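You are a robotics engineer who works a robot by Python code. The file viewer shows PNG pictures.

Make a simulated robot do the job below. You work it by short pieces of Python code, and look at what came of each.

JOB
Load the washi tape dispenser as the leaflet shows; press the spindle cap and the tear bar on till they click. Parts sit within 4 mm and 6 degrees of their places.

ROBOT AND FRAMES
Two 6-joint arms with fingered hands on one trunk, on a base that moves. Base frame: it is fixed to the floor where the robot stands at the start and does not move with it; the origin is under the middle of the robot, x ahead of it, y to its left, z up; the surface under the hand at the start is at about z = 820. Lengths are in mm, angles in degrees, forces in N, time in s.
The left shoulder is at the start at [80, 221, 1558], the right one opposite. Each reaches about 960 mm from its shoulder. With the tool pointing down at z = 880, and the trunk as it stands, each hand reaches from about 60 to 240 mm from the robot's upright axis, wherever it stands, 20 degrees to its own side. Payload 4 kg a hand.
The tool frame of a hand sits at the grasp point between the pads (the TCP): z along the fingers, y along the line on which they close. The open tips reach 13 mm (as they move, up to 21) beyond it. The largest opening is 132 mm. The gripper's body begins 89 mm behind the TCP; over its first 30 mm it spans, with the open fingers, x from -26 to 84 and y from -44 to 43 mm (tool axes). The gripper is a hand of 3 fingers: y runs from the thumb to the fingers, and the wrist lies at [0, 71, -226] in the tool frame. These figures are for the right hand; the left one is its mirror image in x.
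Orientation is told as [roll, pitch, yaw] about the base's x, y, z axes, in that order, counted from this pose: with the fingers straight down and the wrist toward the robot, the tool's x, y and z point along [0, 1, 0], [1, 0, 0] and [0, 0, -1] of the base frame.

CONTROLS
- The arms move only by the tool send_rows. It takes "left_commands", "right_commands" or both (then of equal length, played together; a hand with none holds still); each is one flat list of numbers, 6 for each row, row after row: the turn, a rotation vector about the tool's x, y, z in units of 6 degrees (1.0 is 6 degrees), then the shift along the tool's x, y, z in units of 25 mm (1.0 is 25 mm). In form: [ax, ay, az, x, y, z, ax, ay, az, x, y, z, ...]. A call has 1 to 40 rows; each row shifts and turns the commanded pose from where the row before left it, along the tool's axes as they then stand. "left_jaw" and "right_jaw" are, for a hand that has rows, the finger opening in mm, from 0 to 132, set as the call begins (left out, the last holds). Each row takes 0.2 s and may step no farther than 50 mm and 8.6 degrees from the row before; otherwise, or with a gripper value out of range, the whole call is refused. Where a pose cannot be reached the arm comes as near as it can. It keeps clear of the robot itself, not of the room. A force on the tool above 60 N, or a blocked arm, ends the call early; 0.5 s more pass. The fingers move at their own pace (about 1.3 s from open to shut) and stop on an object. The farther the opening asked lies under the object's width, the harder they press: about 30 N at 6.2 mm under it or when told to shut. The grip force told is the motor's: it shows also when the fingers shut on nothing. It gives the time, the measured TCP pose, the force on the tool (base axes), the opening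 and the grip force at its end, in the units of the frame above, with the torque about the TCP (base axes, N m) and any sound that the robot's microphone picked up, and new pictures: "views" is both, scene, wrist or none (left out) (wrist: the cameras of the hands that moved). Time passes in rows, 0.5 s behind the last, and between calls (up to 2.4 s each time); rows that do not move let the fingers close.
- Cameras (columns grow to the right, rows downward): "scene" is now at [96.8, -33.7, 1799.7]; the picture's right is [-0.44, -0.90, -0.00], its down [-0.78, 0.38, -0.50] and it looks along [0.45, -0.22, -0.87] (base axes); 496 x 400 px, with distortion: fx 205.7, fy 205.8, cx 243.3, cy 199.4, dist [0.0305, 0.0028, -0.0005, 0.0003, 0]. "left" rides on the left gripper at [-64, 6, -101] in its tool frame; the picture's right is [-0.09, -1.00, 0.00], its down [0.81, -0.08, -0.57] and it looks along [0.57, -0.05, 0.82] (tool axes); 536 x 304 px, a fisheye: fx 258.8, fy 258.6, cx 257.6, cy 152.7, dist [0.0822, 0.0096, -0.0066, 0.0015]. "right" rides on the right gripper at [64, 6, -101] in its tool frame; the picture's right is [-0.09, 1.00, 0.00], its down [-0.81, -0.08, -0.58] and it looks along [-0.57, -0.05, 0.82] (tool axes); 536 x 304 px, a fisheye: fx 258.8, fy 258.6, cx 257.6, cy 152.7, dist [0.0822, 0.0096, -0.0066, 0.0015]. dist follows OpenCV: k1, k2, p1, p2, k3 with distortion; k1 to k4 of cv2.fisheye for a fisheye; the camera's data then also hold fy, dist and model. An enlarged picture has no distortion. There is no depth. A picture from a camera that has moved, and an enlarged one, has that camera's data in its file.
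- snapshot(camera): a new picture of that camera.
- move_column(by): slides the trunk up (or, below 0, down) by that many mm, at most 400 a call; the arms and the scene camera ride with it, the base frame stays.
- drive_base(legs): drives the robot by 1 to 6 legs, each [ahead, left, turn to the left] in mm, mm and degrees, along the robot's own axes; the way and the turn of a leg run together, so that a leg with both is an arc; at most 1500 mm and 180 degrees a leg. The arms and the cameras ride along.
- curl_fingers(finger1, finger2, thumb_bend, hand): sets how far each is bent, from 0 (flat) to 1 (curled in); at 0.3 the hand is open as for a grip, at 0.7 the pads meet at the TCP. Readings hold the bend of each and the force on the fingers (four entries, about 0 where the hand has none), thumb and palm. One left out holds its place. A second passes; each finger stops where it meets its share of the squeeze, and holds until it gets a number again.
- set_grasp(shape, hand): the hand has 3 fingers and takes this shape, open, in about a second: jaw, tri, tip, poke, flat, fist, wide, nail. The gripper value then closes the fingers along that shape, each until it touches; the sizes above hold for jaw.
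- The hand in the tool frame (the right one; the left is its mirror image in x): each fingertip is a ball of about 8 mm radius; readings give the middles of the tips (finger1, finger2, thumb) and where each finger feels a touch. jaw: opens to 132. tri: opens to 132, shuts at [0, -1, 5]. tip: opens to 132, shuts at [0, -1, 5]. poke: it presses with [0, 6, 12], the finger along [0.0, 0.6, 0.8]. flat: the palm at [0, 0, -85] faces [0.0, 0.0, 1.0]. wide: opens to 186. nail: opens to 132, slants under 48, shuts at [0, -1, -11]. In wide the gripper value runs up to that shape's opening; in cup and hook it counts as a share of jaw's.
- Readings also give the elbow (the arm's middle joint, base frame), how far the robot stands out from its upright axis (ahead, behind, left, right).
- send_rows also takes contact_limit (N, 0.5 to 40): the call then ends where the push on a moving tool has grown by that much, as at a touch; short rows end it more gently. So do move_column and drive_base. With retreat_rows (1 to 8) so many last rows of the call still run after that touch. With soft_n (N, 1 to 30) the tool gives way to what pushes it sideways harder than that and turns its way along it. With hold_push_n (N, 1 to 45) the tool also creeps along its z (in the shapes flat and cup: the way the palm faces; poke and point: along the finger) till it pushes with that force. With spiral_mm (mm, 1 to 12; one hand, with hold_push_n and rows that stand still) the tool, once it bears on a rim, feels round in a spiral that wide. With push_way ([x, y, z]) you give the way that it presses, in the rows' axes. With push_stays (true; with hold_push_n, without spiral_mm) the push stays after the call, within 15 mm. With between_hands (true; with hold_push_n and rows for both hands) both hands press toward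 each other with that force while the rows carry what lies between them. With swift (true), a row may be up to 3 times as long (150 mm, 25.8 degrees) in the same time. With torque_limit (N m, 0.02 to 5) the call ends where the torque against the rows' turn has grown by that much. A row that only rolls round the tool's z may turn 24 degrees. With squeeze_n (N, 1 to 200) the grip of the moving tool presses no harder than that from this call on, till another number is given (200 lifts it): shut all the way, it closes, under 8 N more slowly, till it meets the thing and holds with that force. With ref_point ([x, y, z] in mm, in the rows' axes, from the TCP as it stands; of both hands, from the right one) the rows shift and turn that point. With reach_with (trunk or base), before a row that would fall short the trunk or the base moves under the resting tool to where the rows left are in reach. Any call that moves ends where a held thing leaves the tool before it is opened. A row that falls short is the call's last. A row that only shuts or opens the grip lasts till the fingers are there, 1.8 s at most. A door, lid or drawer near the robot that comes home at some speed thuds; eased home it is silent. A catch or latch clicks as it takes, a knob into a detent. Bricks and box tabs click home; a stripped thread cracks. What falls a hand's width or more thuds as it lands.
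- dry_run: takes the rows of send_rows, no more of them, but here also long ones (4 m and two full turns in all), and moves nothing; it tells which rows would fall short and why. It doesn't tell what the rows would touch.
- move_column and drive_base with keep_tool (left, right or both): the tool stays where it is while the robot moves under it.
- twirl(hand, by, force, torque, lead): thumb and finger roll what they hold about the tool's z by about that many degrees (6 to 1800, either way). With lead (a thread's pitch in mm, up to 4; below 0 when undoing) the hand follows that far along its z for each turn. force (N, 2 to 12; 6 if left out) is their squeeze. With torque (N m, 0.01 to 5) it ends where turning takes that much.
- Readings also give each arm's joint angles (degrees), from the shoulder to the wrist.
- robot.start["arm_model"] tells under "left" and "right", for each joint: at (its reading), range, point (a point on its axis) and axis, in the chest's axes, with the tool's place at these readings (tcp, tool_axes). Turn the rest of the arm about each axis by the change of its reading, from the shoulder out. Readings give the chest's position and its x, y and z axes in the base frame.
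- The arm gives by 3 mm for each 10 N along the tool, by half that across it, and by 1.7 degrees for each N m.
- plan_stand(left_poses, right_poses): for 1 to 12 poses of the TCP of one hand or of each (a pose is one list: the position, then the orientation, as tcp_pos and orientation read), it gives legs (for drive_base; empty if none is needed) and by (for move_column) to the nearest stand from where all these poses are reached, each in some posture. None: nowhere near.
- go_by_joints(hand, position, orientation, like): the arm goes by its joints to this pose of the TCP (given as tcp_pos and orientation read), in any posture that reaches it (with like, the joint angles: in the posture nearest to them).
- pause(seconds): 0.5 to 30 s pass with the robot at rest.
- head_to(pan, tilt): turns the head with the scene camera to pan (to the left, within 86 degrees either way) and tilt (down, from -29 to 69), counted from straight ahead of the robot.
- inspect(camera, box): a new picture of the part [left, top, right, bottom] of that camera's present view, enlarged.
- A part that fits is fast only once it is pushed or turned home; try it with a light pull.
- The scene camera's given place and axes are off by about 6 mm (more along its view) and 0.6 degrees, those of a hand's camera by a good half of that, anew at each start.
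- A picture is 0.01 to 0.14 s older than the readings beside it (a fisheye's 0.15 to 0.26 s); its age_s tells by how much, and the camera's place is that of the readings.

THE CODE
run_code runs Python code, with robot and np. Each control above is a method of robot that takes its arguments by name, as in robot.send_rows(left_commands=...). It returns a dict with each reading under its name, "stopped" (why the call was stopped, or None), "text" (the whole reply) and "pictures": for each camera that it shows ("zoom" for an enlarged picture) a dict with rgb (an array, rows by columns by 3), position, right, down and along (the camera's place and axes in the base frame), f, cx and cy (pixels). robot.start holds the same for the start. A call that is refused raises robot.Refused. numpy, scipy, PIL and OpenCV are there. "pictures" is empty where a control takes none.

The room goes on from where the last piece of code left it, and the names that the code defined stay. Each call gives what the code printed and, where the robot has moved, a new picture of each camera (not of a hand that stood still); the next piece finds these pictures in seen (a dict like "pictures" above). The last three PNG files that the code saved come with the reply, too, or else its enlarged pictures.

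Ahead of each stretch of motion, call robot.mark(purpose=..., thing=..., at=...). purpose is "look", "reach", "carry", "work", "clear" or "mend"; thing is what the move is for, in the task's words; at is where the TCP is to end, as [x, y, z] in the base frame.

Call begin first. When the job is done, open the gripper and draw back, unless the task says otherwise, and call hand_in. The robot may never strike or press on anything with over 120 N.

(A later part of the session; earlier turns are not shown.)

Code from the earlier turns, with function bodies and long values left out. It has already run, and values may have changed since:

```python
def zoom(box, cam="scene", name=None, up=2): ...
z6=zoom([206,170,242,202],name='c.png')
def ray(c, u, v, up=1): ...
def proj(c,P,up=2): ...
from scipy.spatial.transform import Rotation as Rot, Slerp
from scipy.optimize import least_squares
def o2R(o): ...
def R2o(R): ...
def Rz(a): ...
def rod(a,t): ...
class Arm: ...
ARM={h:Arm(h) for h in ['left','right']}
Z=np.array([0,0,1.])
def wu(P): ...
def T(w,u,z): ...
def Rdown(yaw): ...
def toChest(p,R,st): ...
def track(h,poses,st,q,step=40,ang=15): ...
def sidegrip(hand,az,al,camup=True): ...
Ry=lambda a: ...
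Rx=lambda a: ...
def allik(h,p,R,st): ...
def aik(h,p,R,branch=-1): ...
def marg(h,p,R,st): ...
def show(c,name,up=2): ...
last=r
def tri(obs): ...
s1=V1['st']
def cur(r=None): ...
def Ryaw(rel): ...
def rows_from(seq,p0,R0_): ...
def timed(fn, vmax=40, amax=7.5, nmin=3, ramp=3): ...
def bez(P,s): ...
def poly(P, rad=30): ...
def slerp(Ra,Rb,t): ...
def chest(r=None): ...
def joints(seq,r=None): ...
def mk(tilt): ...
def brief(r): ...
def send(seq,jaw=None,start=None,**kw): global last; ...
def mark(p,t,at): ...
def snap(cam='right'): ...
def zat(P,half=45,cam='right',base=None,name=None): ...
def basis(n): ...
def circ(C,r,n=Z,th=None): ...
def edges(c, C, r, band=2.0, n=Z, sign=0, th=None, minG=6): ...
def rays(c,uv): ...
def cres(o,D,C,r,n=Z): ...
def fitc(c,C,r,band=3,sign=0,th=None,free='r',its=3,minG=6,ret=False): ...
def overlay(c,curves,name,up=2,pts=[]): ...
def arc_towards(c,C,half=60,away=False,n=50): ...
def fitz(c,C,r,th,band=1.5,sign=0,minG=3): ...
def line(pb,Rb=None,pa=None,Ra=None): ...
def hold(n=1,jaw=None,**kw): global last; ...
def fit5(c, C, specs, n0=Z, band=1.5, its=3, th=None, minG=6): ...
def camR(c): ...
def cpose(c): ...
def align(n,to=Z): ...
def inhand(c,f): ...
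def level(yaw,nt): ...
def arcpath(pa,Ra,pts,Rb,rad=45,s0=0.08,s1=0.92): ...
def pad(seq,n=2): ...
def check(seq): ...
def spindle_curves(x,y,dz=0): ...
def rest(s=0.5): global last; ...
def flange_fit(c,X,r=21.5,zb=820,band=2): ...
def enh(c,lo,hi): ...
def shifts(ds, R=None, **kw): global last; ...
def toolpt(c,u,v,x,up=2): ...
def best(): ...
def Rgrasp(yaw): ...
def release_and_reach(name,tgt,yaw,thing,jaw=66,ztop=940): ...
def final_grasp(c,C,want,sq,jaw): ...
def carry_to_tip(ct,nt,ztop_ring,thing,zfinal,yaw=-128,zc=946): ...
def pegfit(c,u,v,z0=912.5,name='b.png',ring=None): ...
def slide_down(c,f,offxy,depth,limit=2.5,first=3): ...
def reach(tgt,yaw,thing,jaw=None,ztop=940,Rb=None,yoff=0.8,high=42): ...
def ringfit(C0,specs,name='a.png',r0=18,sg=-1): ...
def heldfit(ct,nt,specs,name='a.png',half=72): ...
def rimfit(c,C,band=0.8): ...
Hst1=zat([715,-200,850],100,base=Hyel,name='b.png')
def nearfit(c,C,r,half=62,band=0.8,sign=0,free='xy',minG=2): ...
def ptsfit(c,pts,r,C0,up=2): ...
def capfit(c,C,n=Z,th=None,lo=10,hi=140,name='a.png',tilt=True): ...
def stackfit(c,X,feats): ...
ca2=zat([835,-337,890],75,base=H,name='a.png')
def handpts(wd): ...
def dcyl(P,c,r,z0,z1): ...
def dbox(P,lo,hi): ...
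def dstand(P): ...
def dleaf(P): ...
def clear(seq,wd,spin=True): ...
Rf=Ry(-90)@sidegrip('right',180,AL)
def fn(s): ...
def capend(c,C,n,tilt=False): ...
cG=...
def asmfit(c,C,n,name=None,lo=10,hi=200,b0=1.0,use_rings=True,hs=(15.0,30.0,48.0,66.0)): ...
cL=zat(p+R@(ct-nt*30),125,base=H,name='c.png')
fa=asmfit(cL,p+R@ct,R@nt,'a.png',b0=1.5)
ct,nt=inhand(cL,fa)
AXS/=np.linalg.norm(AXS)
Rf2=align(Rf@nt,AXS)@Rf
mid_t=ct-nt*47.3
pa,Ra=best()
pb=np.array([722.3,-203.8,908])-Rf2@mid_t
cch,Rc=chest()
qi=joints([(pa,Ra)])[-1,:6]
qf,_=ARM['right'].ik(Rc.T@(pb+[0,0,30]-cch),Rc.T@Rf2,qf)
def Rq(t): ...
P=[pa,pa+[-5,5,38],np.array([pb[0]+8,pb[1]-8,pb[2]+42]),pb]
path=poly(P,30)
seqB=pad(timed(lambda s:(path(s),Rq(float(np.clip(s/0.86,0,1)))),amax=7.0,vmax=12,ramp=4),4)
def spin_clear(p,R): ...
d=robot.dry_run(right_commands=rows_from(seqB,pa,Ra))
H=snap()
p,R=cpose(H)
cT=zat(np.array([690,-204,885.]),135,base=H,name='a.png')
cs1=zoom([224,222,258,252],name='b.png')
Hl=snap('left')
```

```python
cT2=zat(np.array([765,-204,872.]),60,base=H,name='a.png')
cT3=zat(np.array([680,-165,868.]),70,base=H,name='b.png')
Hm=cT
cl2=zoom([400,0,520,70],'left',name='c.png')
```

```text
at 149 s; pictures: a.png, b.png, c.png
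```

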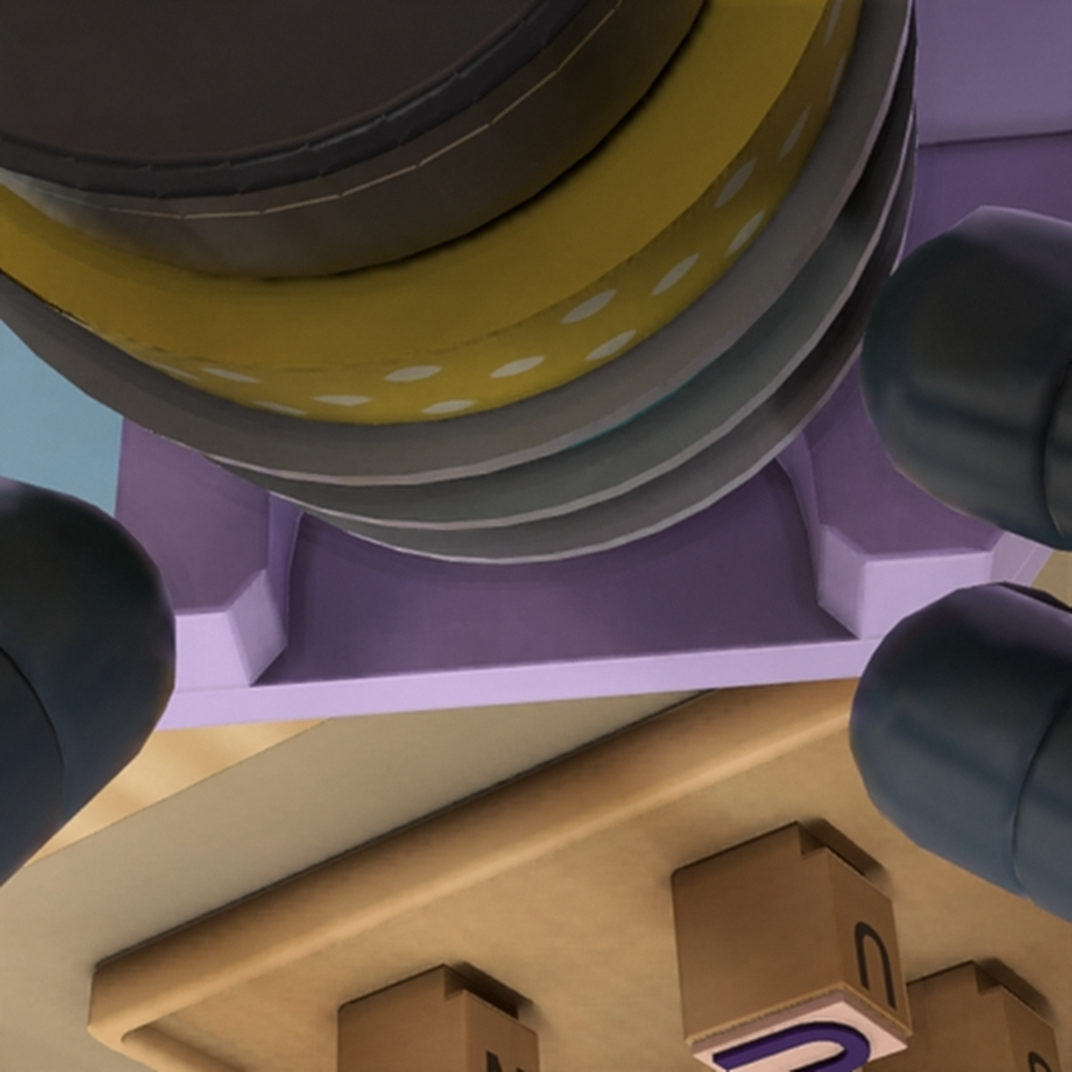

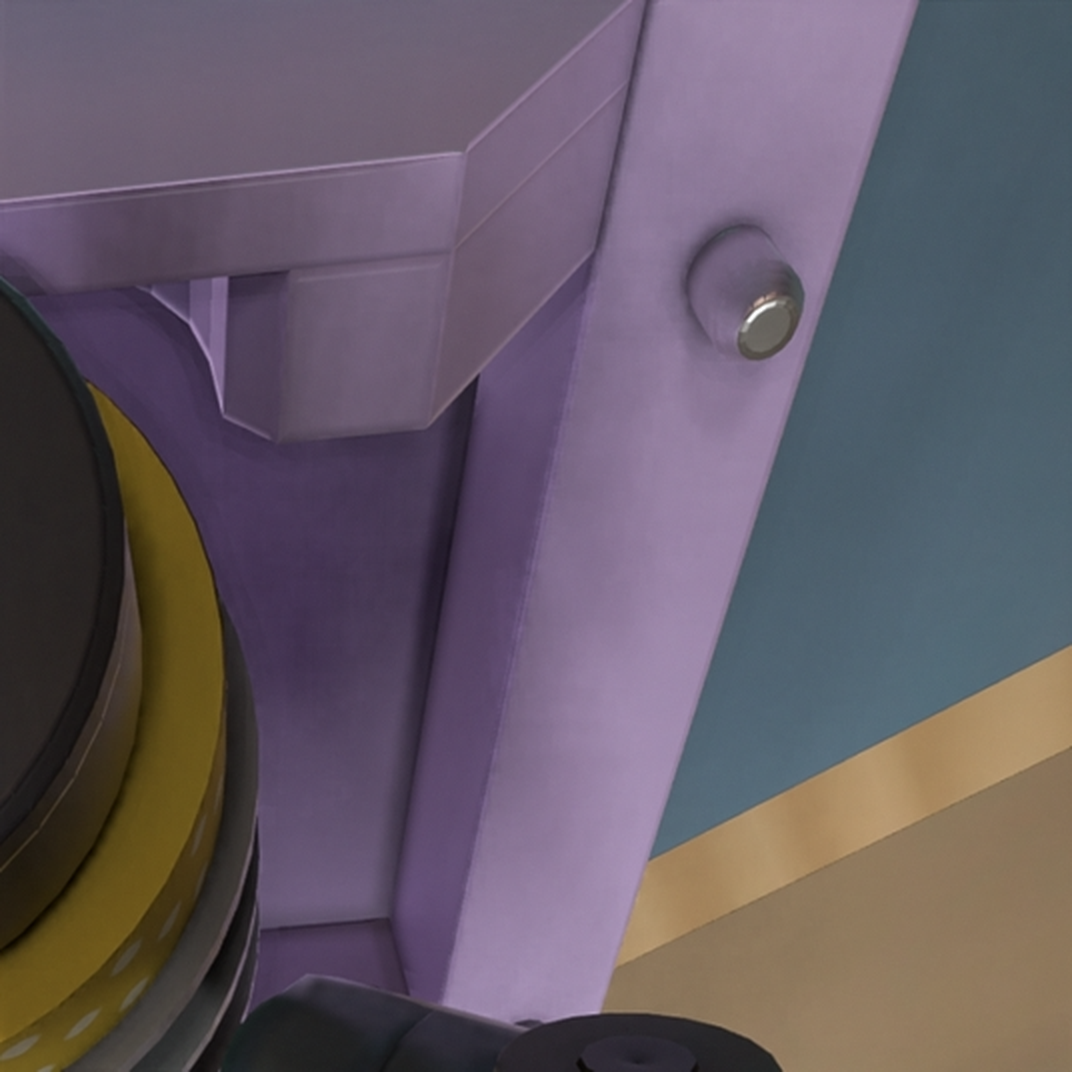

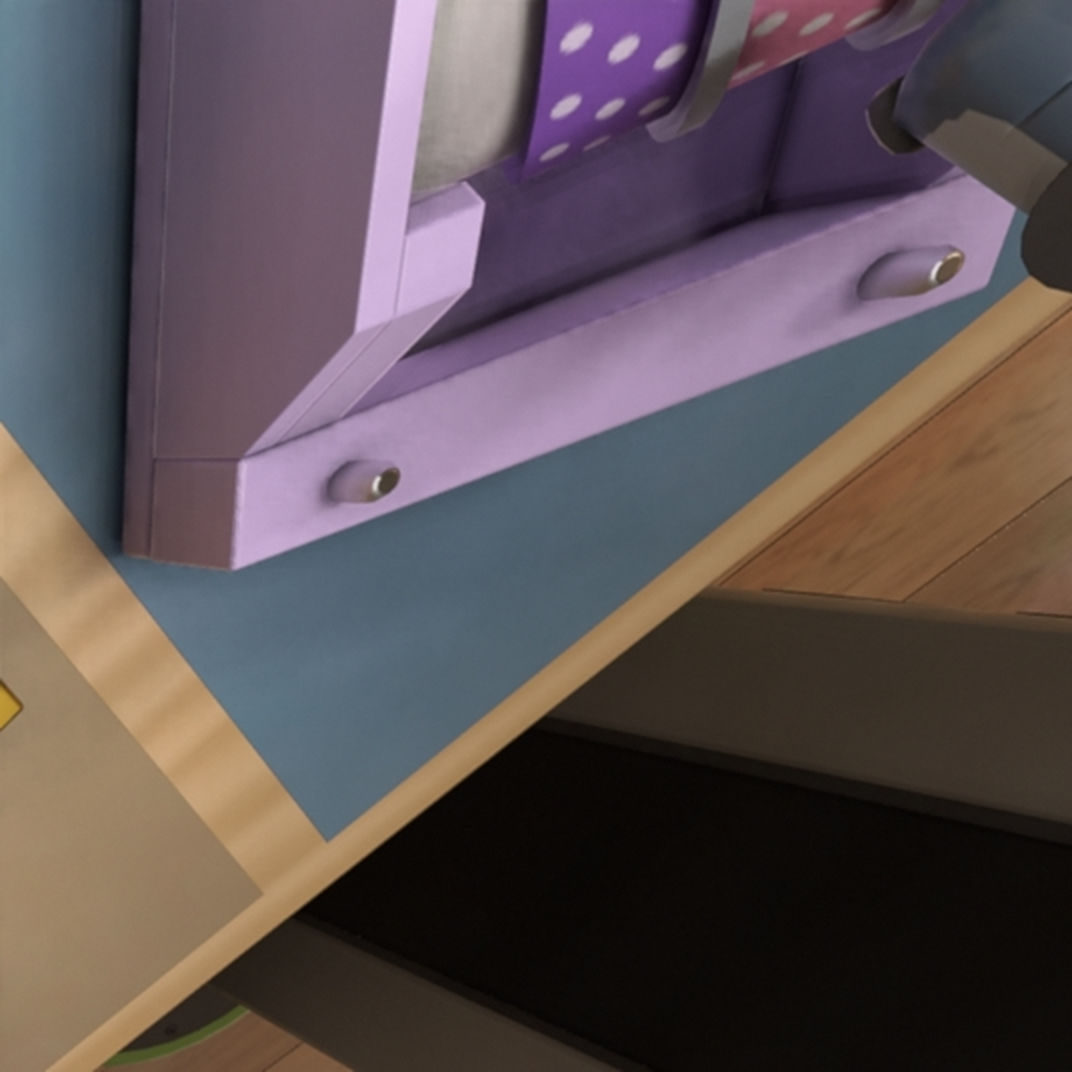

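```python
PN=['L','Lp','Li','yb','yf','yp','yq','zq','yw','yo','zf','zfl','px','py','pz','zb']
P0=[54.8,49.6,40.5,-33.7,33.7,25,22,-4,50,67,-23,-48,38,60,-13,-57]
def mp(k,d):
    s=1 if k[0]=='B' else -1; k=k[1:]
    t={'ob':(d['L'],d['yb'],0),'of':(d['L'],d['yf'],0),'pb':(d['Lp'],d['yb'],0),'pf':(d['Lp'],d['yf'],0),'ib':(d['Li'],d['yb'],0),'if':(d['Li'],d['yf'],0),
       'lpb':(d['Lp'],-d['yp'],0),'lpf':(d['Lp'],d['yp'],0),'lib':(d['Li'],-d['yp'],0),'lif':(d['Li'],d['yp'],0),
       'qpb':(d['Lp'],-d['yq'],d['zq']),'qpf':(d['Lp'],d['yq'],d['zq']),'qib':(d['Li'],-d['yq'],d['zq']),'qif':(d['Li'],d['yq'],d['zq']),
       'wo':(d['L'],d['yo'],d['zf']),'wi':(d['L'],d['yw'],d['zf']),'wii':(d['Li'],d['yw'],d['zf']),'pin':(d['px'],d['py'],d['pz']),'foot':(d['L'],d['yo'],d['zb']),
       'flb':(d['Li'],d['yb'],d['zfl']),'flf':(d['Li'],d['yw'],d['zfl'])}[k]
    return np.array([s*t[0],t[1],t[2]])
OBS={'s1':[(s1,dict(Bob=(427,62),Bof=(248,270),Bib=(473,97),Bif=(298,305),Aob=(792,331),Aof=(615,551),Aib=(742,294),Aif=(567,513),Awo=(528,692),Bwo=(164,407),Awi=(574,632),Bwi=(210,353),Apin=(489,610),Bpin=(236,413),Afoot=(524,724),Blpb=(416,104),Blpf=(292,251),Alpb=(744,359),Alib=(712,337),Alif=(594,482),Alpf=(627,507),Bflb=(472,168)))],
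 'z6':[(z6,dict(Bob=(485,85),Bof=(209,194),Bib=(513,131),Bif=(233,241),Aob=(691,447),Aof=(403,566),Aib=(663,399),Aif=(375,518),Awo=(271,681),Awi=(347,650),Bwo=(84,312),Apin=(267,586),Bpin=(134,328),Afoot=(290,757),Bflb=(526,247)))],
 'y':[(Hst1,dict(Aob=(803,555),Apb=(765,559),Aib=(692,568),Alib=(714,606),Alpb=(786,598),Aof=(927,777),Apf=(895,779),Aif=(838,784),Awo=(974,719),Bob=(20,653)))],
 'h':[(cT,dict(Aob=(206,274),Apb=(224,321),Awo=(1069,105),Awi=(925,120))),
      (cT3,dict(Aof=(465,152),Apf=(455,250),Aif=(429,428),Alpf=(288,271),Alif=(276,442),Aqif=(223,415),Apin=(769,326),Bflf=(390,919),Awii=(594,252))),
      (cT2,dict(Blpb=(248,686),Blpf=(858,640),Blib=(227,610),Blif=(863,557),Bqib=(266,570),Bqif=(822,524),Bqpb=(287,646),Bqpf=(820,598),Bif=(993,549)))],
 'l':[(cl2,dict(Bof=(356,331),Bpf=(394,317),Bif=(472,286),Bwi=(243,459),Bwo=(236,570),Bpin=(385,482),Apin=(948,266),Awo=(991,283),Bfoot=(124,553)))]}
VK=list(OBS); SIG={'s1':(6,0.6),'z6':(6,0.6),'y':(2,0.3),'h':(1.5,0.25),'l':(4,0.4)}
def camadj(c,x):
    c=dict(c); Rr=Rot.from_rotvec(np.radians(x[3:])).as_matrix(); c['position']=np.array(c['position'])+x[:3]
    for k in ('right','down','along'): c[k]=Rr@np.array(c[k])
    return c
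def baf(x,detail=False):
    d=dict(zip(PN,x[:16])); o=x[16:19]; Rs=Rz(x[19]); res=[]; det={}
    for i,v in enumerate(VK):
        xv=x[20+6*i:26+6*i]; res+=list(xv[:3]/SIG[v][0])+list(xv[3:]/SIG[v][1])
        for c,pts in OBS[v]:
            e=proj(camadj(c,xv),np.array([o+Rs@mp(k,d) for k in pts]))-np.array(list(pts.values())); res+=list(e.ravel()/1.5)
            det.update({v+k:round(float(np.linalg.norm(q)),1) for k,q in zip(pts,e) if np.linalg.norm(q)>3})
    return det if detail else np.array(res)
s=least_squares(baf,np.r_[P0,722,-204,877,0.5,np.zeros(30)],loss='soft_l1'); SD=dict(zip(PN,s.x[:16]))
print({k:round(v,1) for k,v in SD.items()}); print(s.x[16:20]); print(s.x[20:].reshape(5,6)); print(baf(s.x,True))
def standfit(obs,x0=(722,-204,877,0,0,0.5)):
    def f(x):
        Rs=Rot.from_rotvec(np.radians(x[3:])).as_matrix(); r=[x[3]/0.25,x[4]/0.25]
        for c,pts in obs: r+=list((proj(c,np.array([x[:3]+Rs@mp(k,SD) for k in pts]))-np.array(list(pts.values()))).ravel()/1.5)
        return np.array(r)
    s_=least_squares(f,x0,loss='soft_l1'); return s_.x,np.abs(s_.fun[2:]).mean()*1.5
XS,e=standfit(OBS['h']); print('stand in this view',XS,e)
```

```text
{'L': np.float64(54.9), 'Lp': np.float64(50.0), 'Li': np.float64(40.0), 'yb': np.float64(-33.9), 'yf': np.float64(34.0), 'yp': np.float64(24.3), 'yq': np.float64(21.5), 'zq': np.float64(-3.8), 'yw': np.float64(50.0), 'yo': np.float64(67.2), 'zf': np.float64(-22.1), 'zfl': np.float64(-45.3), 'px': np.float64(38.0), 'py': np.float64(60.0), 'pz': np.float64(-13.1), 'zb': np.float64(-55.0)}
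[ 721.18 -203.23  877.86    0.94]
[[ 3.06  4.52  1.64 -0.14  0.03  0.35]
 [ 1.92 -0.28 -2.18  0.1  -0.09  0.35]
 [ 0.17 -1.66  0.29 -0.1   0.22  0.33]
 [-0.07  0.7  -0.36  0.34  0.3  -0.17]
 [-2.63 -0.89  1.69  0.04  0.33 -0.21]]
{'s1Aof': 3.1, 's1Afoot': 3.6, 's1Alpb': 12.0, 's1Alib': 14.2, 'z6Bwo': 5.7, 'hBlpb': 3.3, 'hBqpf': 5.5}
stand in this view [ 721.82 -204.27  878.75   -0.33   -0.3     1.11] 1.0678442642657278
at 149 s; pictures: none, as the robot has not moved
```

```python
xba=s.x.copy(); oS=xba[16:19]; RS=Rz(xba[19])
def onplane(c,u,v,xl):
    o,d=ray(c,u,v,2); o=RS.T@(o-oS); d=RS.T@d; return o+d*(xl-o[0])/d[0]
z6a=camadj(z6,xba[26:32])
pp=np.array([onplane(z6a,u,v,40) for u,v in [(303,276),(325,282),(352,282),(380,275),(408,262),(436,242),(458,217),(466,195)]]); print(pp)
sc_=least_squares(lambda x:np.hypot(pp[:,1],pp[:,2]-x[0])-21.5,[-10]); print('pocket centre z',sc_.x,sc_.fun)
RSh=Rot.from_rotvec(np.radians(XS[3:])).as_matrix(); oSh=XS[:3]
# spindle pose
pts=[(255,450),(470,235),(648,420),(430,637),(300,305),(590,285),(600,560),(300,580)]
o=np.array(cT['position']); D=np.array([ray(cT,u,v,2)[1] for u,v in pts])
def nf(x): return Rz(x[4])@np.array([-np.cos(np.radians(x[3])),0,np.sin(np.radians(x[3]))])
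s2=least_squares(lambda x:np.r_[cres(o,D,x[:3],21,nf(x)),(x[3]-22)*0.05,x[4]*0.05],[672,-206,898,22,0]); print(s2.x,s2.fun)
def asmfit2(c,C,n,name=None,lo=10,hi=150,b0=1.0):
    ce=enh(c,lo,hi); C=np.array(C,float); n=np.array(n,float)/np.linalg.norm(n)
    for k in range(6):
        a,b,_=basis(n); d=np.array(c['position'])-C; a0=np.arctan2(d@b,d@a); bd_=max(0.3,b0*[1,0.7,0.5,0.35,0.3,0.3][k])
        A=lambda lo_,hi_,m: a0+np.radians(np.linspace(lo_,hi_,m))
        F=[(0,21,A(70,290,50),bd_,2,1.0),(-15,24.85,np.r_[A(55,75,10),A(-75,-55,10)],1.5,1.5,0.2)]+[(-h-3,28.1,A(-25,25,14),[2.0,1.5,1,1,1,1][k],1.5,0.3) for h in (30,48,66)]
        D=[]
        for h,rr,th,bb,mg,wt in F:
            uv=edges(ce,C+n*h,rr,bb,n=n,th=th,minG=mg)
            if len(uv): D.append((h,rr,wt)+rays(c,uv))
        def nn(x): v=n+a*x[3]+b*x[4]; return v/np.linalg.norm(v)
        s=least_squares(lambda x:np.concatenate([wt*cres(o,DD,x[:3]+nn(x)*h,rr,nn(x)) for h,rr,wt,o,DD in D]),np.r_[C,0,0],loss='cauchy',f_scale=0.1,x_scale=[1,1,1,.02,.02]); C=s.x[:3]; n=nn(s.x)
    print('  res',[(h,len(DD),round(float(np.median(cres(o,DD,C+n*h,rr,n))),2)) for h,rr,wt,o,DD in D])
    if name: overlay(ce,[circ(C,21,n),circ(C-n*15,24.85,n)]+[circ(C-n*(h+3),28.1,n) for h in (30,48,66)],name)
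    return C,n
# rim points plus the three spacers' top silhouettes
sil=[(-33,cT2,[(250,471),(400,483),(550,444),(700,360),(800,250)]),(-51,cT2,[(350,517),(450,527),(600,497),(750,405)]),(-69,cT2,[(400,549),(500,562),(650,533),(780,450)])]
def ff(x):
    n=nf(x); r=list(cres(o,D,x[:3],21,n))
    for h,c_,pl in sil: r+=list(0.6*cres(o,np.array([ray(c_,u,v,2)[1] for u,v in pl]),x[:3]+n*h,28.1,n))
    return np.array(r)
s3=least_squares(ff,s2.x); print(s3.x,s3.fun)
fa=(s3.x[:3],nf(s3.x))
for nm,h in [('cap rim',0),('s2',-49.4),('flange end',-95.8)]: print(nm,RSh.T@(fa[0]+fa[1]*h-oSh))
overlay(enh(cT,10,150),[circ(fa[0],21,fa[1]),circ(fa[0]-fa[1]*15,24.85,fa[1])]+[circ(fa[0]-fa[1]*h,28.1,fa[1]) for h in (33,51,69)],'a.png')
```

```text
[[ 40.    19.82 -21.66]
 [ 40.    15.08 -27.07]
 [ 40.     8.89 -31.06]
 [ 40.     2.12 -32.63]
 [ 40.    -4.93 -32.  ]
 [ 40.   -12.25 -28.78]
 [ 40.   -18.33 -22.84]
 [ 40.   -20.99 -16.  ]]
pocket centre z [-11.4] [ 0.82  0.25  0.07 -0.16 -0.32 -0.24  0.11 -0.01]
[ 676.14 -213.3   899.32   33.61    4.66] [-0.49 -0.12 -0.04 -0.03  0.33  0.06 -0.02  0.3   0.58  0.23]
[ 675.59 -213.46  899.95   32.15    8.36] [-0.39 -0.29  0.09  0.    0.72 -0.27  0.46  0.06 -0.15 -0.2  -0.39 -0.28 -0.32 -0.13 -0.06 -0.02  0.04 -0.01  0.13  0.34  0.46]
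cap rim [-46.29  -8.41  21.39]
s2 [-4.93 -2.98 -5.08]
flange end [ 33.91   2.11 -29.94]
at 149 s; pictures: a.png
```

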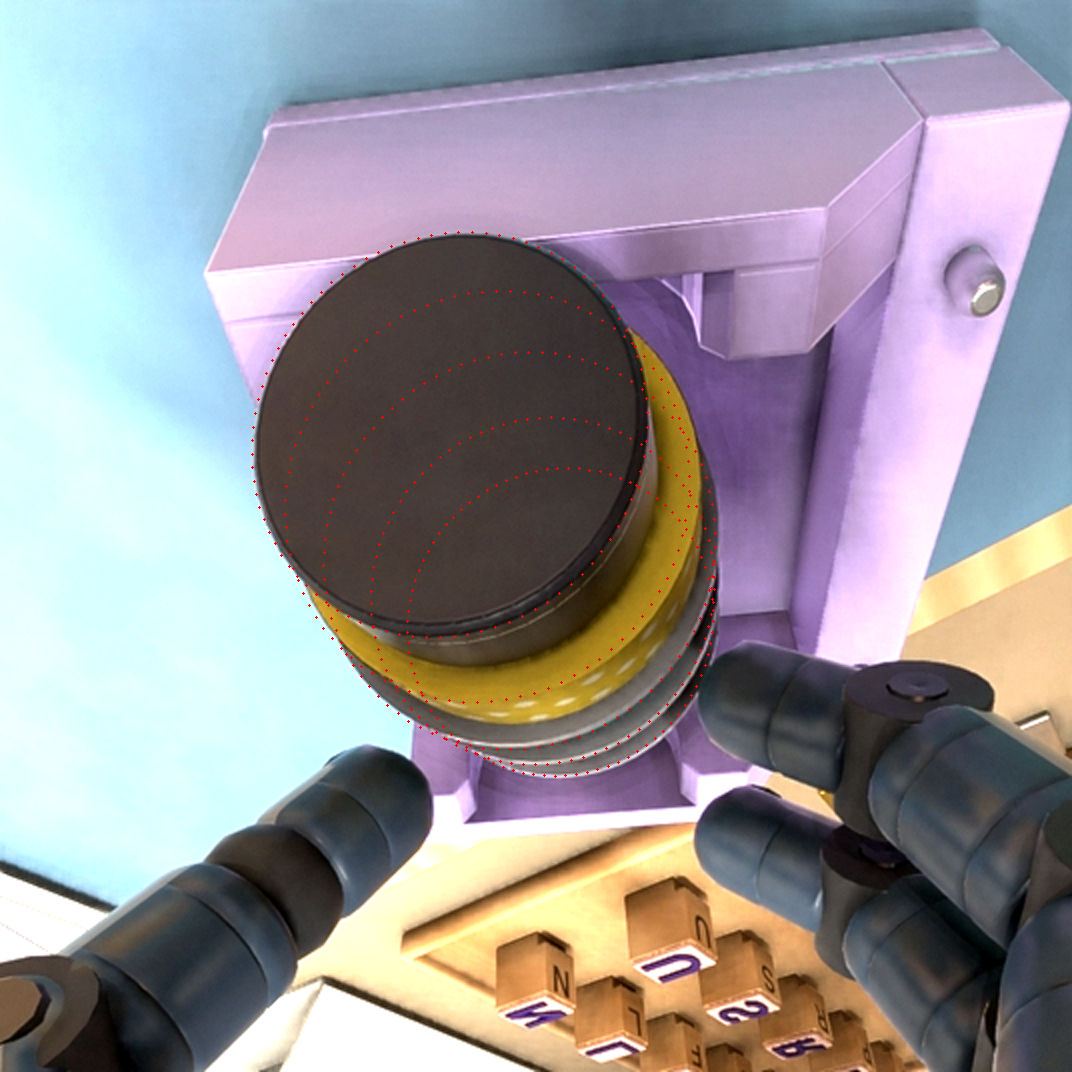

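```python
# bring the left and scene cameras into the frame of this hand picture through the stand
def toH(c,xv):
    c=camadj(c,xv); M=RSh@RS.T; c=dict(c); c['position']=oSh+M@(c['position']-oS)
    for k in ('right','down','along'): c[k]=M@c[k]
    return c
cl2h=toH(cl2,xba[44:50])
pts_cs=dict(Bob=(565,82),Bof=(331,361),Bib=(628,127),Bif=(395,406),Bwo=(219,546),Bwi=(280,474),Bpin=(316,553),Blpb=(549,139),Blpf=(390,335))
sx=least_squares(lambda x:np.r_[x[:3]/6,x[3:]/0.3,(proj(camadj(cs1,x),np.array([oSh+RSh@mp(k,SD) for k in pts_cs]))-np.array(list(pts_cs.values()))).ravel()/2],np.zeros(6)); cs1h=camadj(cs1,sx.x)
ol=np.array(cl2h['position']); os_=np.array(cs1h['position'])
extra=[(-84,24.85,cl2h,[(545,10),(538,80),(525,170)]),(-69,28.1,cl2h,[(718,10),(700,70),(675,110)]),(-66,28.1,cl2h,[(750,10),(733,70),(708,118)]),
       (-84,24.85,cs1h,[(560,252),(520,297),(497,350)]),(-96,21,cs1h,[(510,256),(468,310),(452,370)])]
def ff2(x):
    n=nf(x); r=list(ff(x))
    for h,rr,c_,pl in extra: r+=list(0.5*cres(np.array(c_['position']),np.array([ray(c_,u,v,2)[1] for u,v in pl]),x[:3]+n*h,rr,n))
    return np.array(r)
s4=least_squares(ff2,s3.x,loss='soft_l1',f_scale=0.4); print(s4.x,s4.fun)
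fa=(s4.x[:3],nf(s4.x))
for nm,h in [('cap rim',0),('s2',-49.4),('flange end',-95.8)]: print(nm,RSh.T@(fa[0]+fa[1]*h-oSh))
cv_=[circ(fa[0]-fa[1]*h,rr,fa[1]) for h,rr in [(96,21),(84,24.85),(69,28.1),(66,28.1),(51,28.1),(48,28.1)]]
overlay(cl2h,cv_,'a.png'); overlay(cs1h,cv_,'b.png')
def Rperp(n,roll=0,less=0):
    x=n/np.linalg.norm(n); z=-Z-x*(-Z@x); z/=np.linalg.norm(z); R=np.stack([x,np.cross(z,x),z],1)
    return R@Rot.from_rotvec([np.radians(roll),0,0]).as_matrix()@Rot.from_rotvec([0,np.radians(less),0]).as_matrix()
S2=fa[0]-fa[1]*49.4
for less in (0,5,10):
  for roll in (-10,0,10):
    Rg=Rperp(fa[1],roll,less); pg=S2-Rg@np.array([0,0,-11]); pa,Ra=cur()
    sq=[(pa+(pg-pa)*t,slerp(Ra,Rg,t)) for t in np.linspace(0,1,8)]
    print(less,roll,R2o(Rg),joints(sq)[-1])
```

```text
[ 674.47 -213.45  900.9    31.78    8.92] [-0.87 -1.12  0.01  0.23 -0.04 -0.84  0.73 -0.07 -0.22 -0.29 -0.5  -0.44 -0.52 -0.25 -0.23 -0.26 -0.27 -0.16 -0.1  -0.02  0.02  0.18 -0.07  0.65  0.31 -0.38
 -1.41 -0.1   0.02 -0.05 -0.11 -0.16 -0.07  0.33  0.51  0.56]
cap rim [-47.41  -8.38  22.35]
s2 [-5.93 -2.52 -3.84]
flange end [ 33.02   2.98 -28.44]
0 -10 [32.17 -8.49 93.62] [ -16.44    5.78   69.27  -37.96  -94.93 -112.64    0.  ]
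0 0 [31.78  0.   98.92] [ -21.73    3.89   70.21  -45.59  -94.06 -108.91    0.  ]
0 10 [ 32.17   8.49 104.23] [ -26.99    2.5    69.46  -53.33  -93.61 -104.64    0.  ]
5 -10 [37.17 -8.49 93.62] [ -17.11    9.1    63.16  -39.07  -96.66 -113.75    0.  ]
5 0 [36.78  0.   98.92] [ -22.2     7.24   64.15  -46.53  -96.12 -109.97    0.  ]
5 10 [ 37.17   8.49 104.23] [ -27.24    5.96   63.33  -54.06  -95.92 -105.63    0.  ]
10 -10 [42.17 -8.49 93.62] [ -17.73   12.72   56.08  -40.1   -97.87 -114.5     0.  ]
10 0 [41.78  0.   98.92] [ -22.61   10.9    57.14  -47.4   -97.71 -110.61    0.  ]
10 10 [ 42.17   8.49 104.23] [ -27.42    9.74   56.2   -54.71  -97.79 -106.12    0.  ]
at 149 s; pictures: a.png, b.png
```

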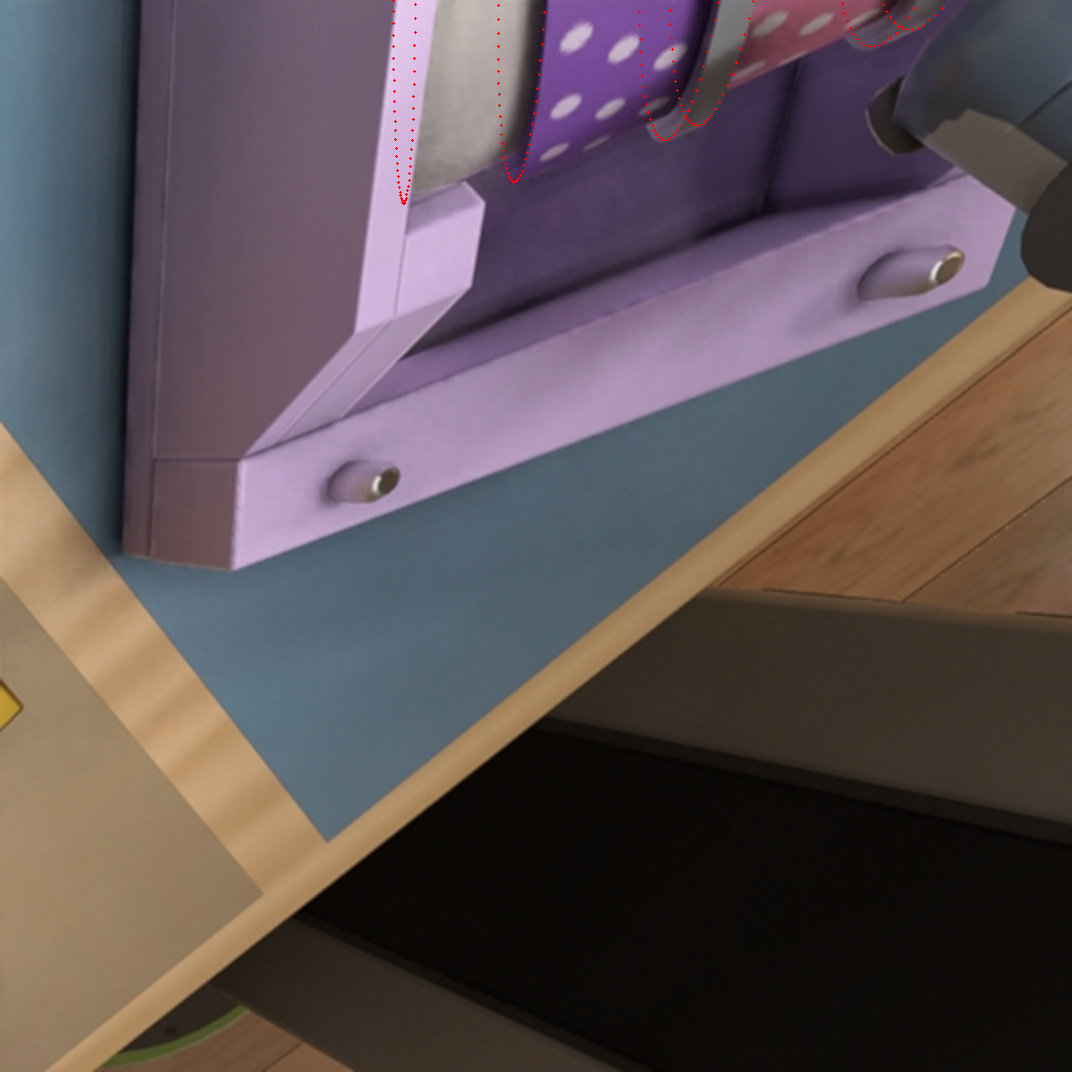

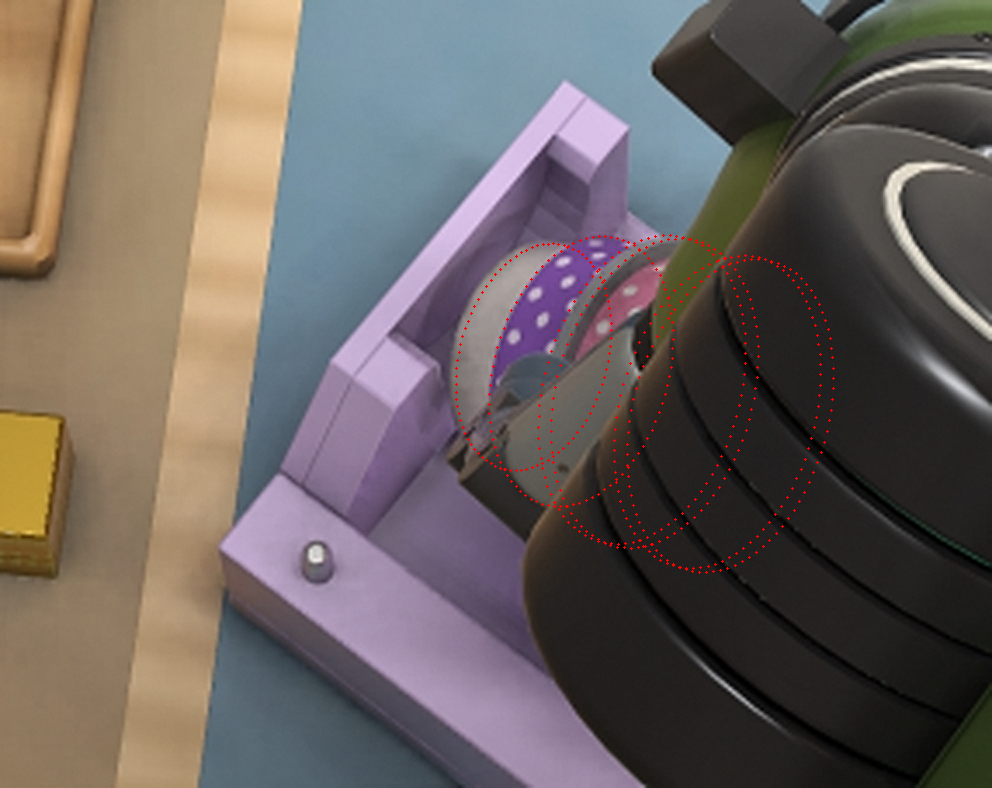

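```python
pl=np.array(last['left_tcp_pos']); Rl=o2R(last['left_orientation']); HL=handpts(132).copy(); HL[:,0]*=-1; PL=pl+HL[:,:3]@Rl.T
def dleft(p,R,wd=62):
    Hh=handpts(wd); P=p+Hh[:,:3]@R.T
    D=np.linalg.norm(P[:,None]-PL[None],axis=2)-Hh[:,3][:,None]-HL[:,3][None]; i,j=np.unravel_index(D.argmin(),D.shape); return round(D.min(),1),Hh[i],HL[j]
def dstand2(P):
    Q=(P-oSh)@RSh; out=[dbox(Q,[-55,50,-55],[55,67,-22]),dbox(Q,[-55,-34,-55],[55,67,-45.3])]
    for sgn in (-1,1):
        lo,hi=sorted([40*sgn,55*sgn]); out+=[dbox(Q,[lo,-34,-55],[hi,34,0]),dbox(Q,[lo,34,-55],[hi,42,-5]),dbox(Q,[lo,42,-55],[hi,50,-14])]
    return np.minimum.reduce(out)
for less in (0,-4,-8,-12):
    Rg=Rperp(fa[1],0,less); pg=S2-Rg@np.array([0,0,-11]); Hh=handpts(62)
    pa,Ra=cur(); sq=[(pa+(pg-pa)*t,slerp(Ra,Rg,t)) for t in np.linspace(0,1,12)[1:]]
    print(less,R2o(Rg),dleft(pg,Rg),(dstand2(pg+Hh[:,:3]@Rg.T)-Hh[:,3]).min().round(1),robot.dry_run(right_commands=rows_from(sq,pa,Ra))['text'][:200])
print('DIP at 31',toolpt(ca2,1072,850,-3), 'DIP at 43',toolpt(cG,961,567,21),'DIP at 38',toolpt(cT,918,684,21))
```

```text
0 [31.78  0.   98.92] (np.float64(18.2), array([   0.,   71., -226.,   58.]), array([ -0. , -56. , -44. ,  11.5])) 1.3 every row is in reach
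right fingertips at the last pose, as now bent (base frame): [[692.0, -184.0, 867.0], [712.0, -181.0, 854.0], [711.0, -237.0, 861.0]]
-4 [27.78  0.   98.92] (np.float64(32.4), array([   0.,   71., -226.,   58.]), array([ -0., -53., -52.,  12.])) 1.6 every row is in reach
right fingertips at the last pose, as now bent (base frame): [[693.0, -184.0, 865.0], [714.0, -181.0, 854.0], [712.0, -236.0, 861.0]]
-8 [23.78  0.   98.92] (np.float64(47.1), array([   0.,   71., -226.,   58.]), array([ -0., -53., -52.,  12.])) 1.8 every row is in reach
right fingertips at the last pose, as now bent (base frame): [[693.0, -184.0, 864.0], [715.0, -180.0, 854.0], [713.0, -236.0, 860.0]]
-12 [19.78  0.   98.92] (np.float64(61.9), array([   0.,   71., -226.,   58.]), array([ -0., -53., -52.,  12.])) 1.9 every row is in reach
right fingertips at the last pose, as now bent (base frame): [[694.0, -183.0, 863.0], [717.0, -180.0, 855.0], [714.0, -236.0, 860.0]]
DIP at 31 [ -3.    33.05 -12.14] DIP at 43 [ 21.    41.55 -15.35] DIP at 38 [ 21.    40.19 -14.55]
at 149 s; pictures: scene
```

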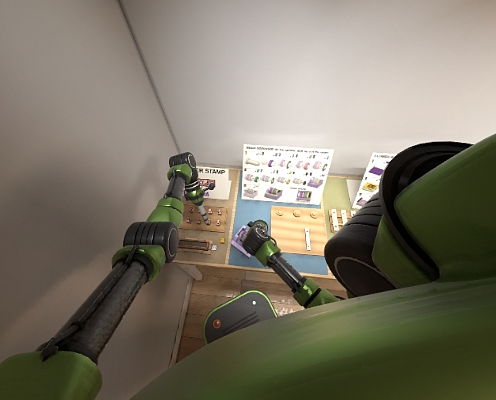

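```python
def dspin(P,C,n):
    h=(P-C)@n; rad=np.linalg.norm(P-C-h[:,None]*n,axis=1); out=[]
    for a,b,rr in [(-96,1.2,21),(-84,-15,25),(-33,-30,28.1),(-51,-48,28.1),(-69,-66,28.1)]:
        dr=rad-rr; dz=np.maximum(a-h,h-b); out.append(np.where((dr>0)&(dz>0),np.hypot(dr,dz),np.maximum(dr,dz)))
    return np.minimum.reduce(out)
def dense(wd):
    Hh=handpts(wd); return Hh
Rg=Rperp(fa[1],0,-4); p1=S2-Rg@np.array([0,0,9.0])
pa,Ra=cpose(H)
fn=lambda s:(bez([pa,pa+[0,0,3],p1-Rg[:,2]*22,p1],s),slerp(Ra,Rg,float(np.clip(s/0.7,0,1))))
seq=pad(timed(fn,vmax=7,amax=7.0),3); check(seq); Hh=handpts(70)
cl_=np.array([[(dspin(p+Hh[:,:3]@R.T,*fa)-Hh[:,3]).min(),(dstand2(p+Hh[:,:3]@R.T)-Hh[:,3]).min()] for p,R in seq]); print(cl_.T)
if cl_.min()>3.5:
    mark("mend","loaded spindle",S2-Rg@np.array([0,0,-11]))
    r=send([(pa,Ra)]+seq,start=(pa,Ra),jaw=70,contact_limit=3)
    H=snap(); print(p1,cpose(H)[0]); cM=zat(S2+[-5,0,10],150,base=H,name='a.png')
```

```text
rows 15 margins [ 85.21  41.81  38.89 119.04  18.91  60.86] err 0.01008229073270355 min|q6| 63.65593712522703
[[14.68 14.95 15.17 15.19 15.06 14.56 13.37 11.85  9.83  8.08  7.33  7.08  7.08  7.08  7.08]
 [32.73 32.52 32.11 31.48 30.58 29.35 27.74 25.71 20.85 14.95 11.29  9.57  9.57  9.57  9.57]]
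t 153.6 stopped None 
 tcp [719.1, -206.8, 882.3] ori [27.7, -0.1, 99.0] F [-0.4, -0.1, -0.1] T [0.0, 0.03, 0.01] 
 width 69.1 grip 0.1 tips [[12.6, 42.4, 4.7], [-12.6, 41.7, 5.0], [-0.1, -43.9, 4.5]] ff [0.0, 0.0, 0.0, 0.0, 0.0, 0.0] 
 q [-22.0, 1.4, 0.0, 77.8, -44.8, -94.8, -109.7] chest [459.6, 131.6, 1558.1]
  > right_mean force: [0.06, -0.18, 0.2]
  > right joints allow a turn about the tool's z of: [30.0, -60.0]
[ 720.1  -206.28  882.85] [ 720.48 -205.72  882.73]
at 154 s; pictures: scene, right, a.png
```

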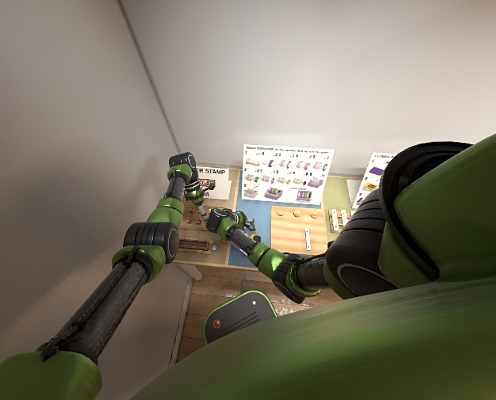

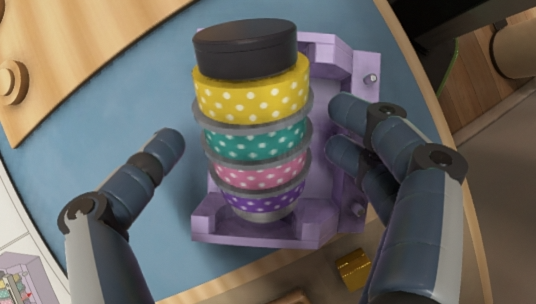

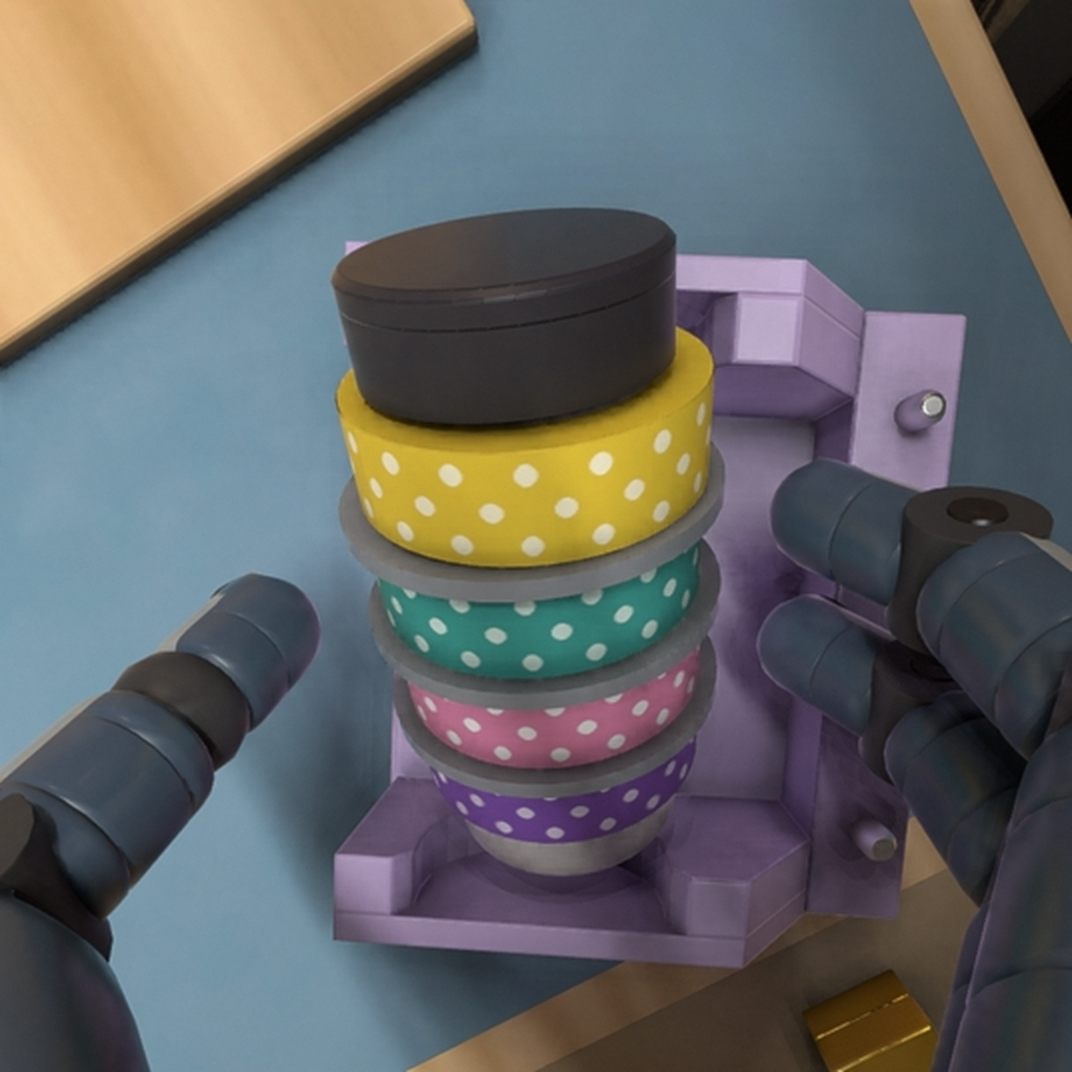

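```python
XS,e=standfit([(cM,dict(Aof=(806,261),Apf=(803,293),Aif=(794,365),Alpf=(739,293),Alif=(735,362),Awo=(966,316),Awi=(864,312),Apin=(932,404),Aob=(346,242),Bob=(333,939),Bpb=(334,910),Bib=(334,853),Bof=(744,966),Bpf=(746,938),Bif=(751,882),Bwo=(897,919),Bwi=(808,910),Bpin=(882,848),Blpb=(392,915),Blib=(393,856),Blpf=(687,935),Blif=(691,878)))]); print(XS,e)
RSh=Rot.from_rotvec(np.radians(XS[3:])).as_matrix(); oSh=XS[:3]
def pdist(c,curve,pts):
    uv=proj(c,curve); a=uv; b=np.roll(uv,-1,0); out=[]
    for q in np.array(pts,float):
        t=np.clip(((q-a)*(b-a)).sum(1)/((b-a)**2).sum(1),0,1); d=np.linalg.norm(a+t[:,None]*(b-a)-q,axis=1); i=d.argmin()
        t_=b[i]-a[i]; out.append(d[i]*np.sign(t_[0]*(q-a[i])[1]-t_[1]*(q-a[i])[0]))
    return np.array(out)
def ptfit(c,obs,x0,fixL=None):
    # obs: list of (h or name, radius, weight, points); x=(cap rim xyz, tilt, yaw, flange end h, ring offset)
    def f(x):
        n=nf(x); r=[(x[6]-15)/1.0,(x[5]-(fixL or 96))/(0.05 if fixL else 3)]
        for h,rr,wt,pl in obs:
            hh={'fl':-x[5]}.get(h,None) if isinstance(h,str) else (h if h>-14 else h+15-x[6])
            r+=list(wt*pdist(c,circ(x[:3]+n*hh,rr,n,np.linspace(0,2*np.pi,180,endpoint=False)),pl)/1.5)
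        return np.array(r)
    s_=least_squares(f,x0,loss='soft_l1',diff_step=None,x_scale=1.0); print('fit',s_.x,'mean px',np.abs(s_.fun[2:]).mean()*1.5); return s_.x
obs=[(0,21,1,[(332,280),(677,235),(380,299),(500,301),(600,283)]),(1.2,19.85,1,[(400,236),(500,214),(580,209),(640,213)]),
     (-15,24.85,0.3,[(335,395),(714,365),(400,436),(500,446),(620,425)]),(-33,28.1,0.3,[(400,579),(520,601),(640,582),(339,515),(725,487)]),
     (-51,28.1,0.3,[(420,677),(540,705),(650,682),(371,620),(719,595)]),(-69,28.1,0.3,[(440,766),(560,796),(660,771),(394,700),(717,682)]),
     (-84,24.85,0.3,[(480,829),(560,843),(640,822)]),('fl',21,1,[(500,860),(560,877),(620,866),(655,838)])]
xa=ptfit(cM,obs,np.r_[fa[0],31.8,8.9,96,15])
fa=(xa[:3],nf(xa)); S2=fa[0]-fa[1]*(xa[6]+34.5); p,R=cpose(H)
print('s2 in tool',R.T@(S2-p),'axis in tool',R.T@fa[1],'s2 in stand',RSh.T@(S2-oSh))
def asmcurves(x):
    n=nf(x); return [circ(x[:3]+n*h,rr,n) for h,rr in [(0,21),(-x[6],24.85),(-x[6]-18,28.1),(-x[6]-36,28.1),(-x[6]-54,28.1),(-x[5],21)]]
overlay(cM,asmcurves(xa),'a.png')
```

```text
[ 721.26 -204.27  877.63   -0.14   -0.19    1.21] 1.0277529876136577
fit [ 674.48 -212.94  898.32   30.92    8.97   97.05   13.98] mean px 0.9204810251638113
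s2 in tool [ 0.08  0.02 10.57] axis in tool [ 1.   -0.   -0.06] s2 in stand [-5.76 -2.06 -4.21]
at 154 s; pictures: a.png
```

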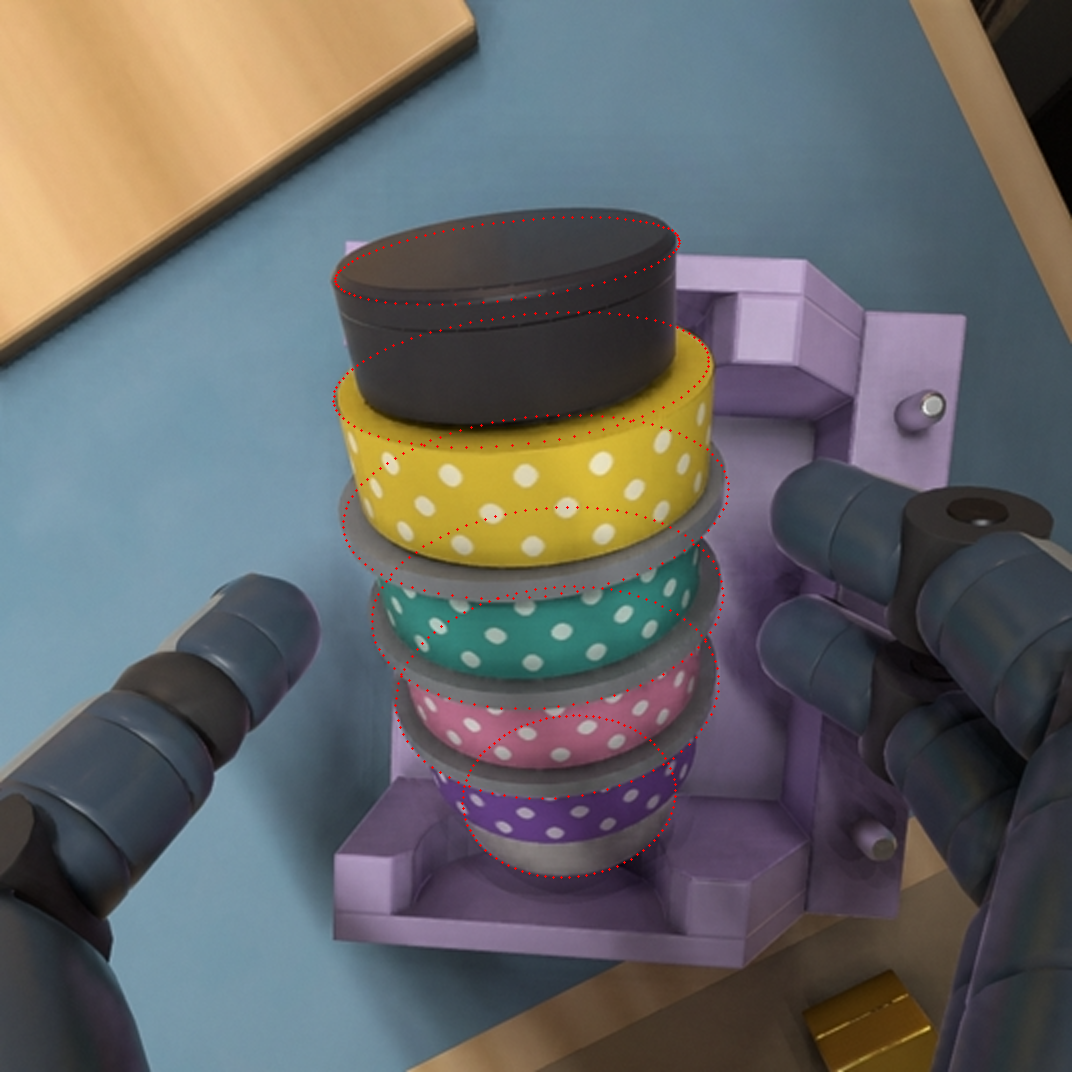

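```python
import inspect as _i
print(xa, XS, oSh, RSh, S2)
c=snap('right'); 
zoom([224,222,270,262],'scene','sc.png')
```

```text
[ 674.48 -212.94  898.32   30.92    8.97   97.05   13.98] [ 721.26 -204.27  877.63   -0.14   -0.19    1.21] [ 721.26 -204.27  877.63] [[ 1.   -0.02 -0.  ]
 [ 0.02  1.    0.  ]
 [ 0.   -0.    1.  ]] [ 715.56 -206.46  873.41]
at 154 s; pictures: sc.png
```

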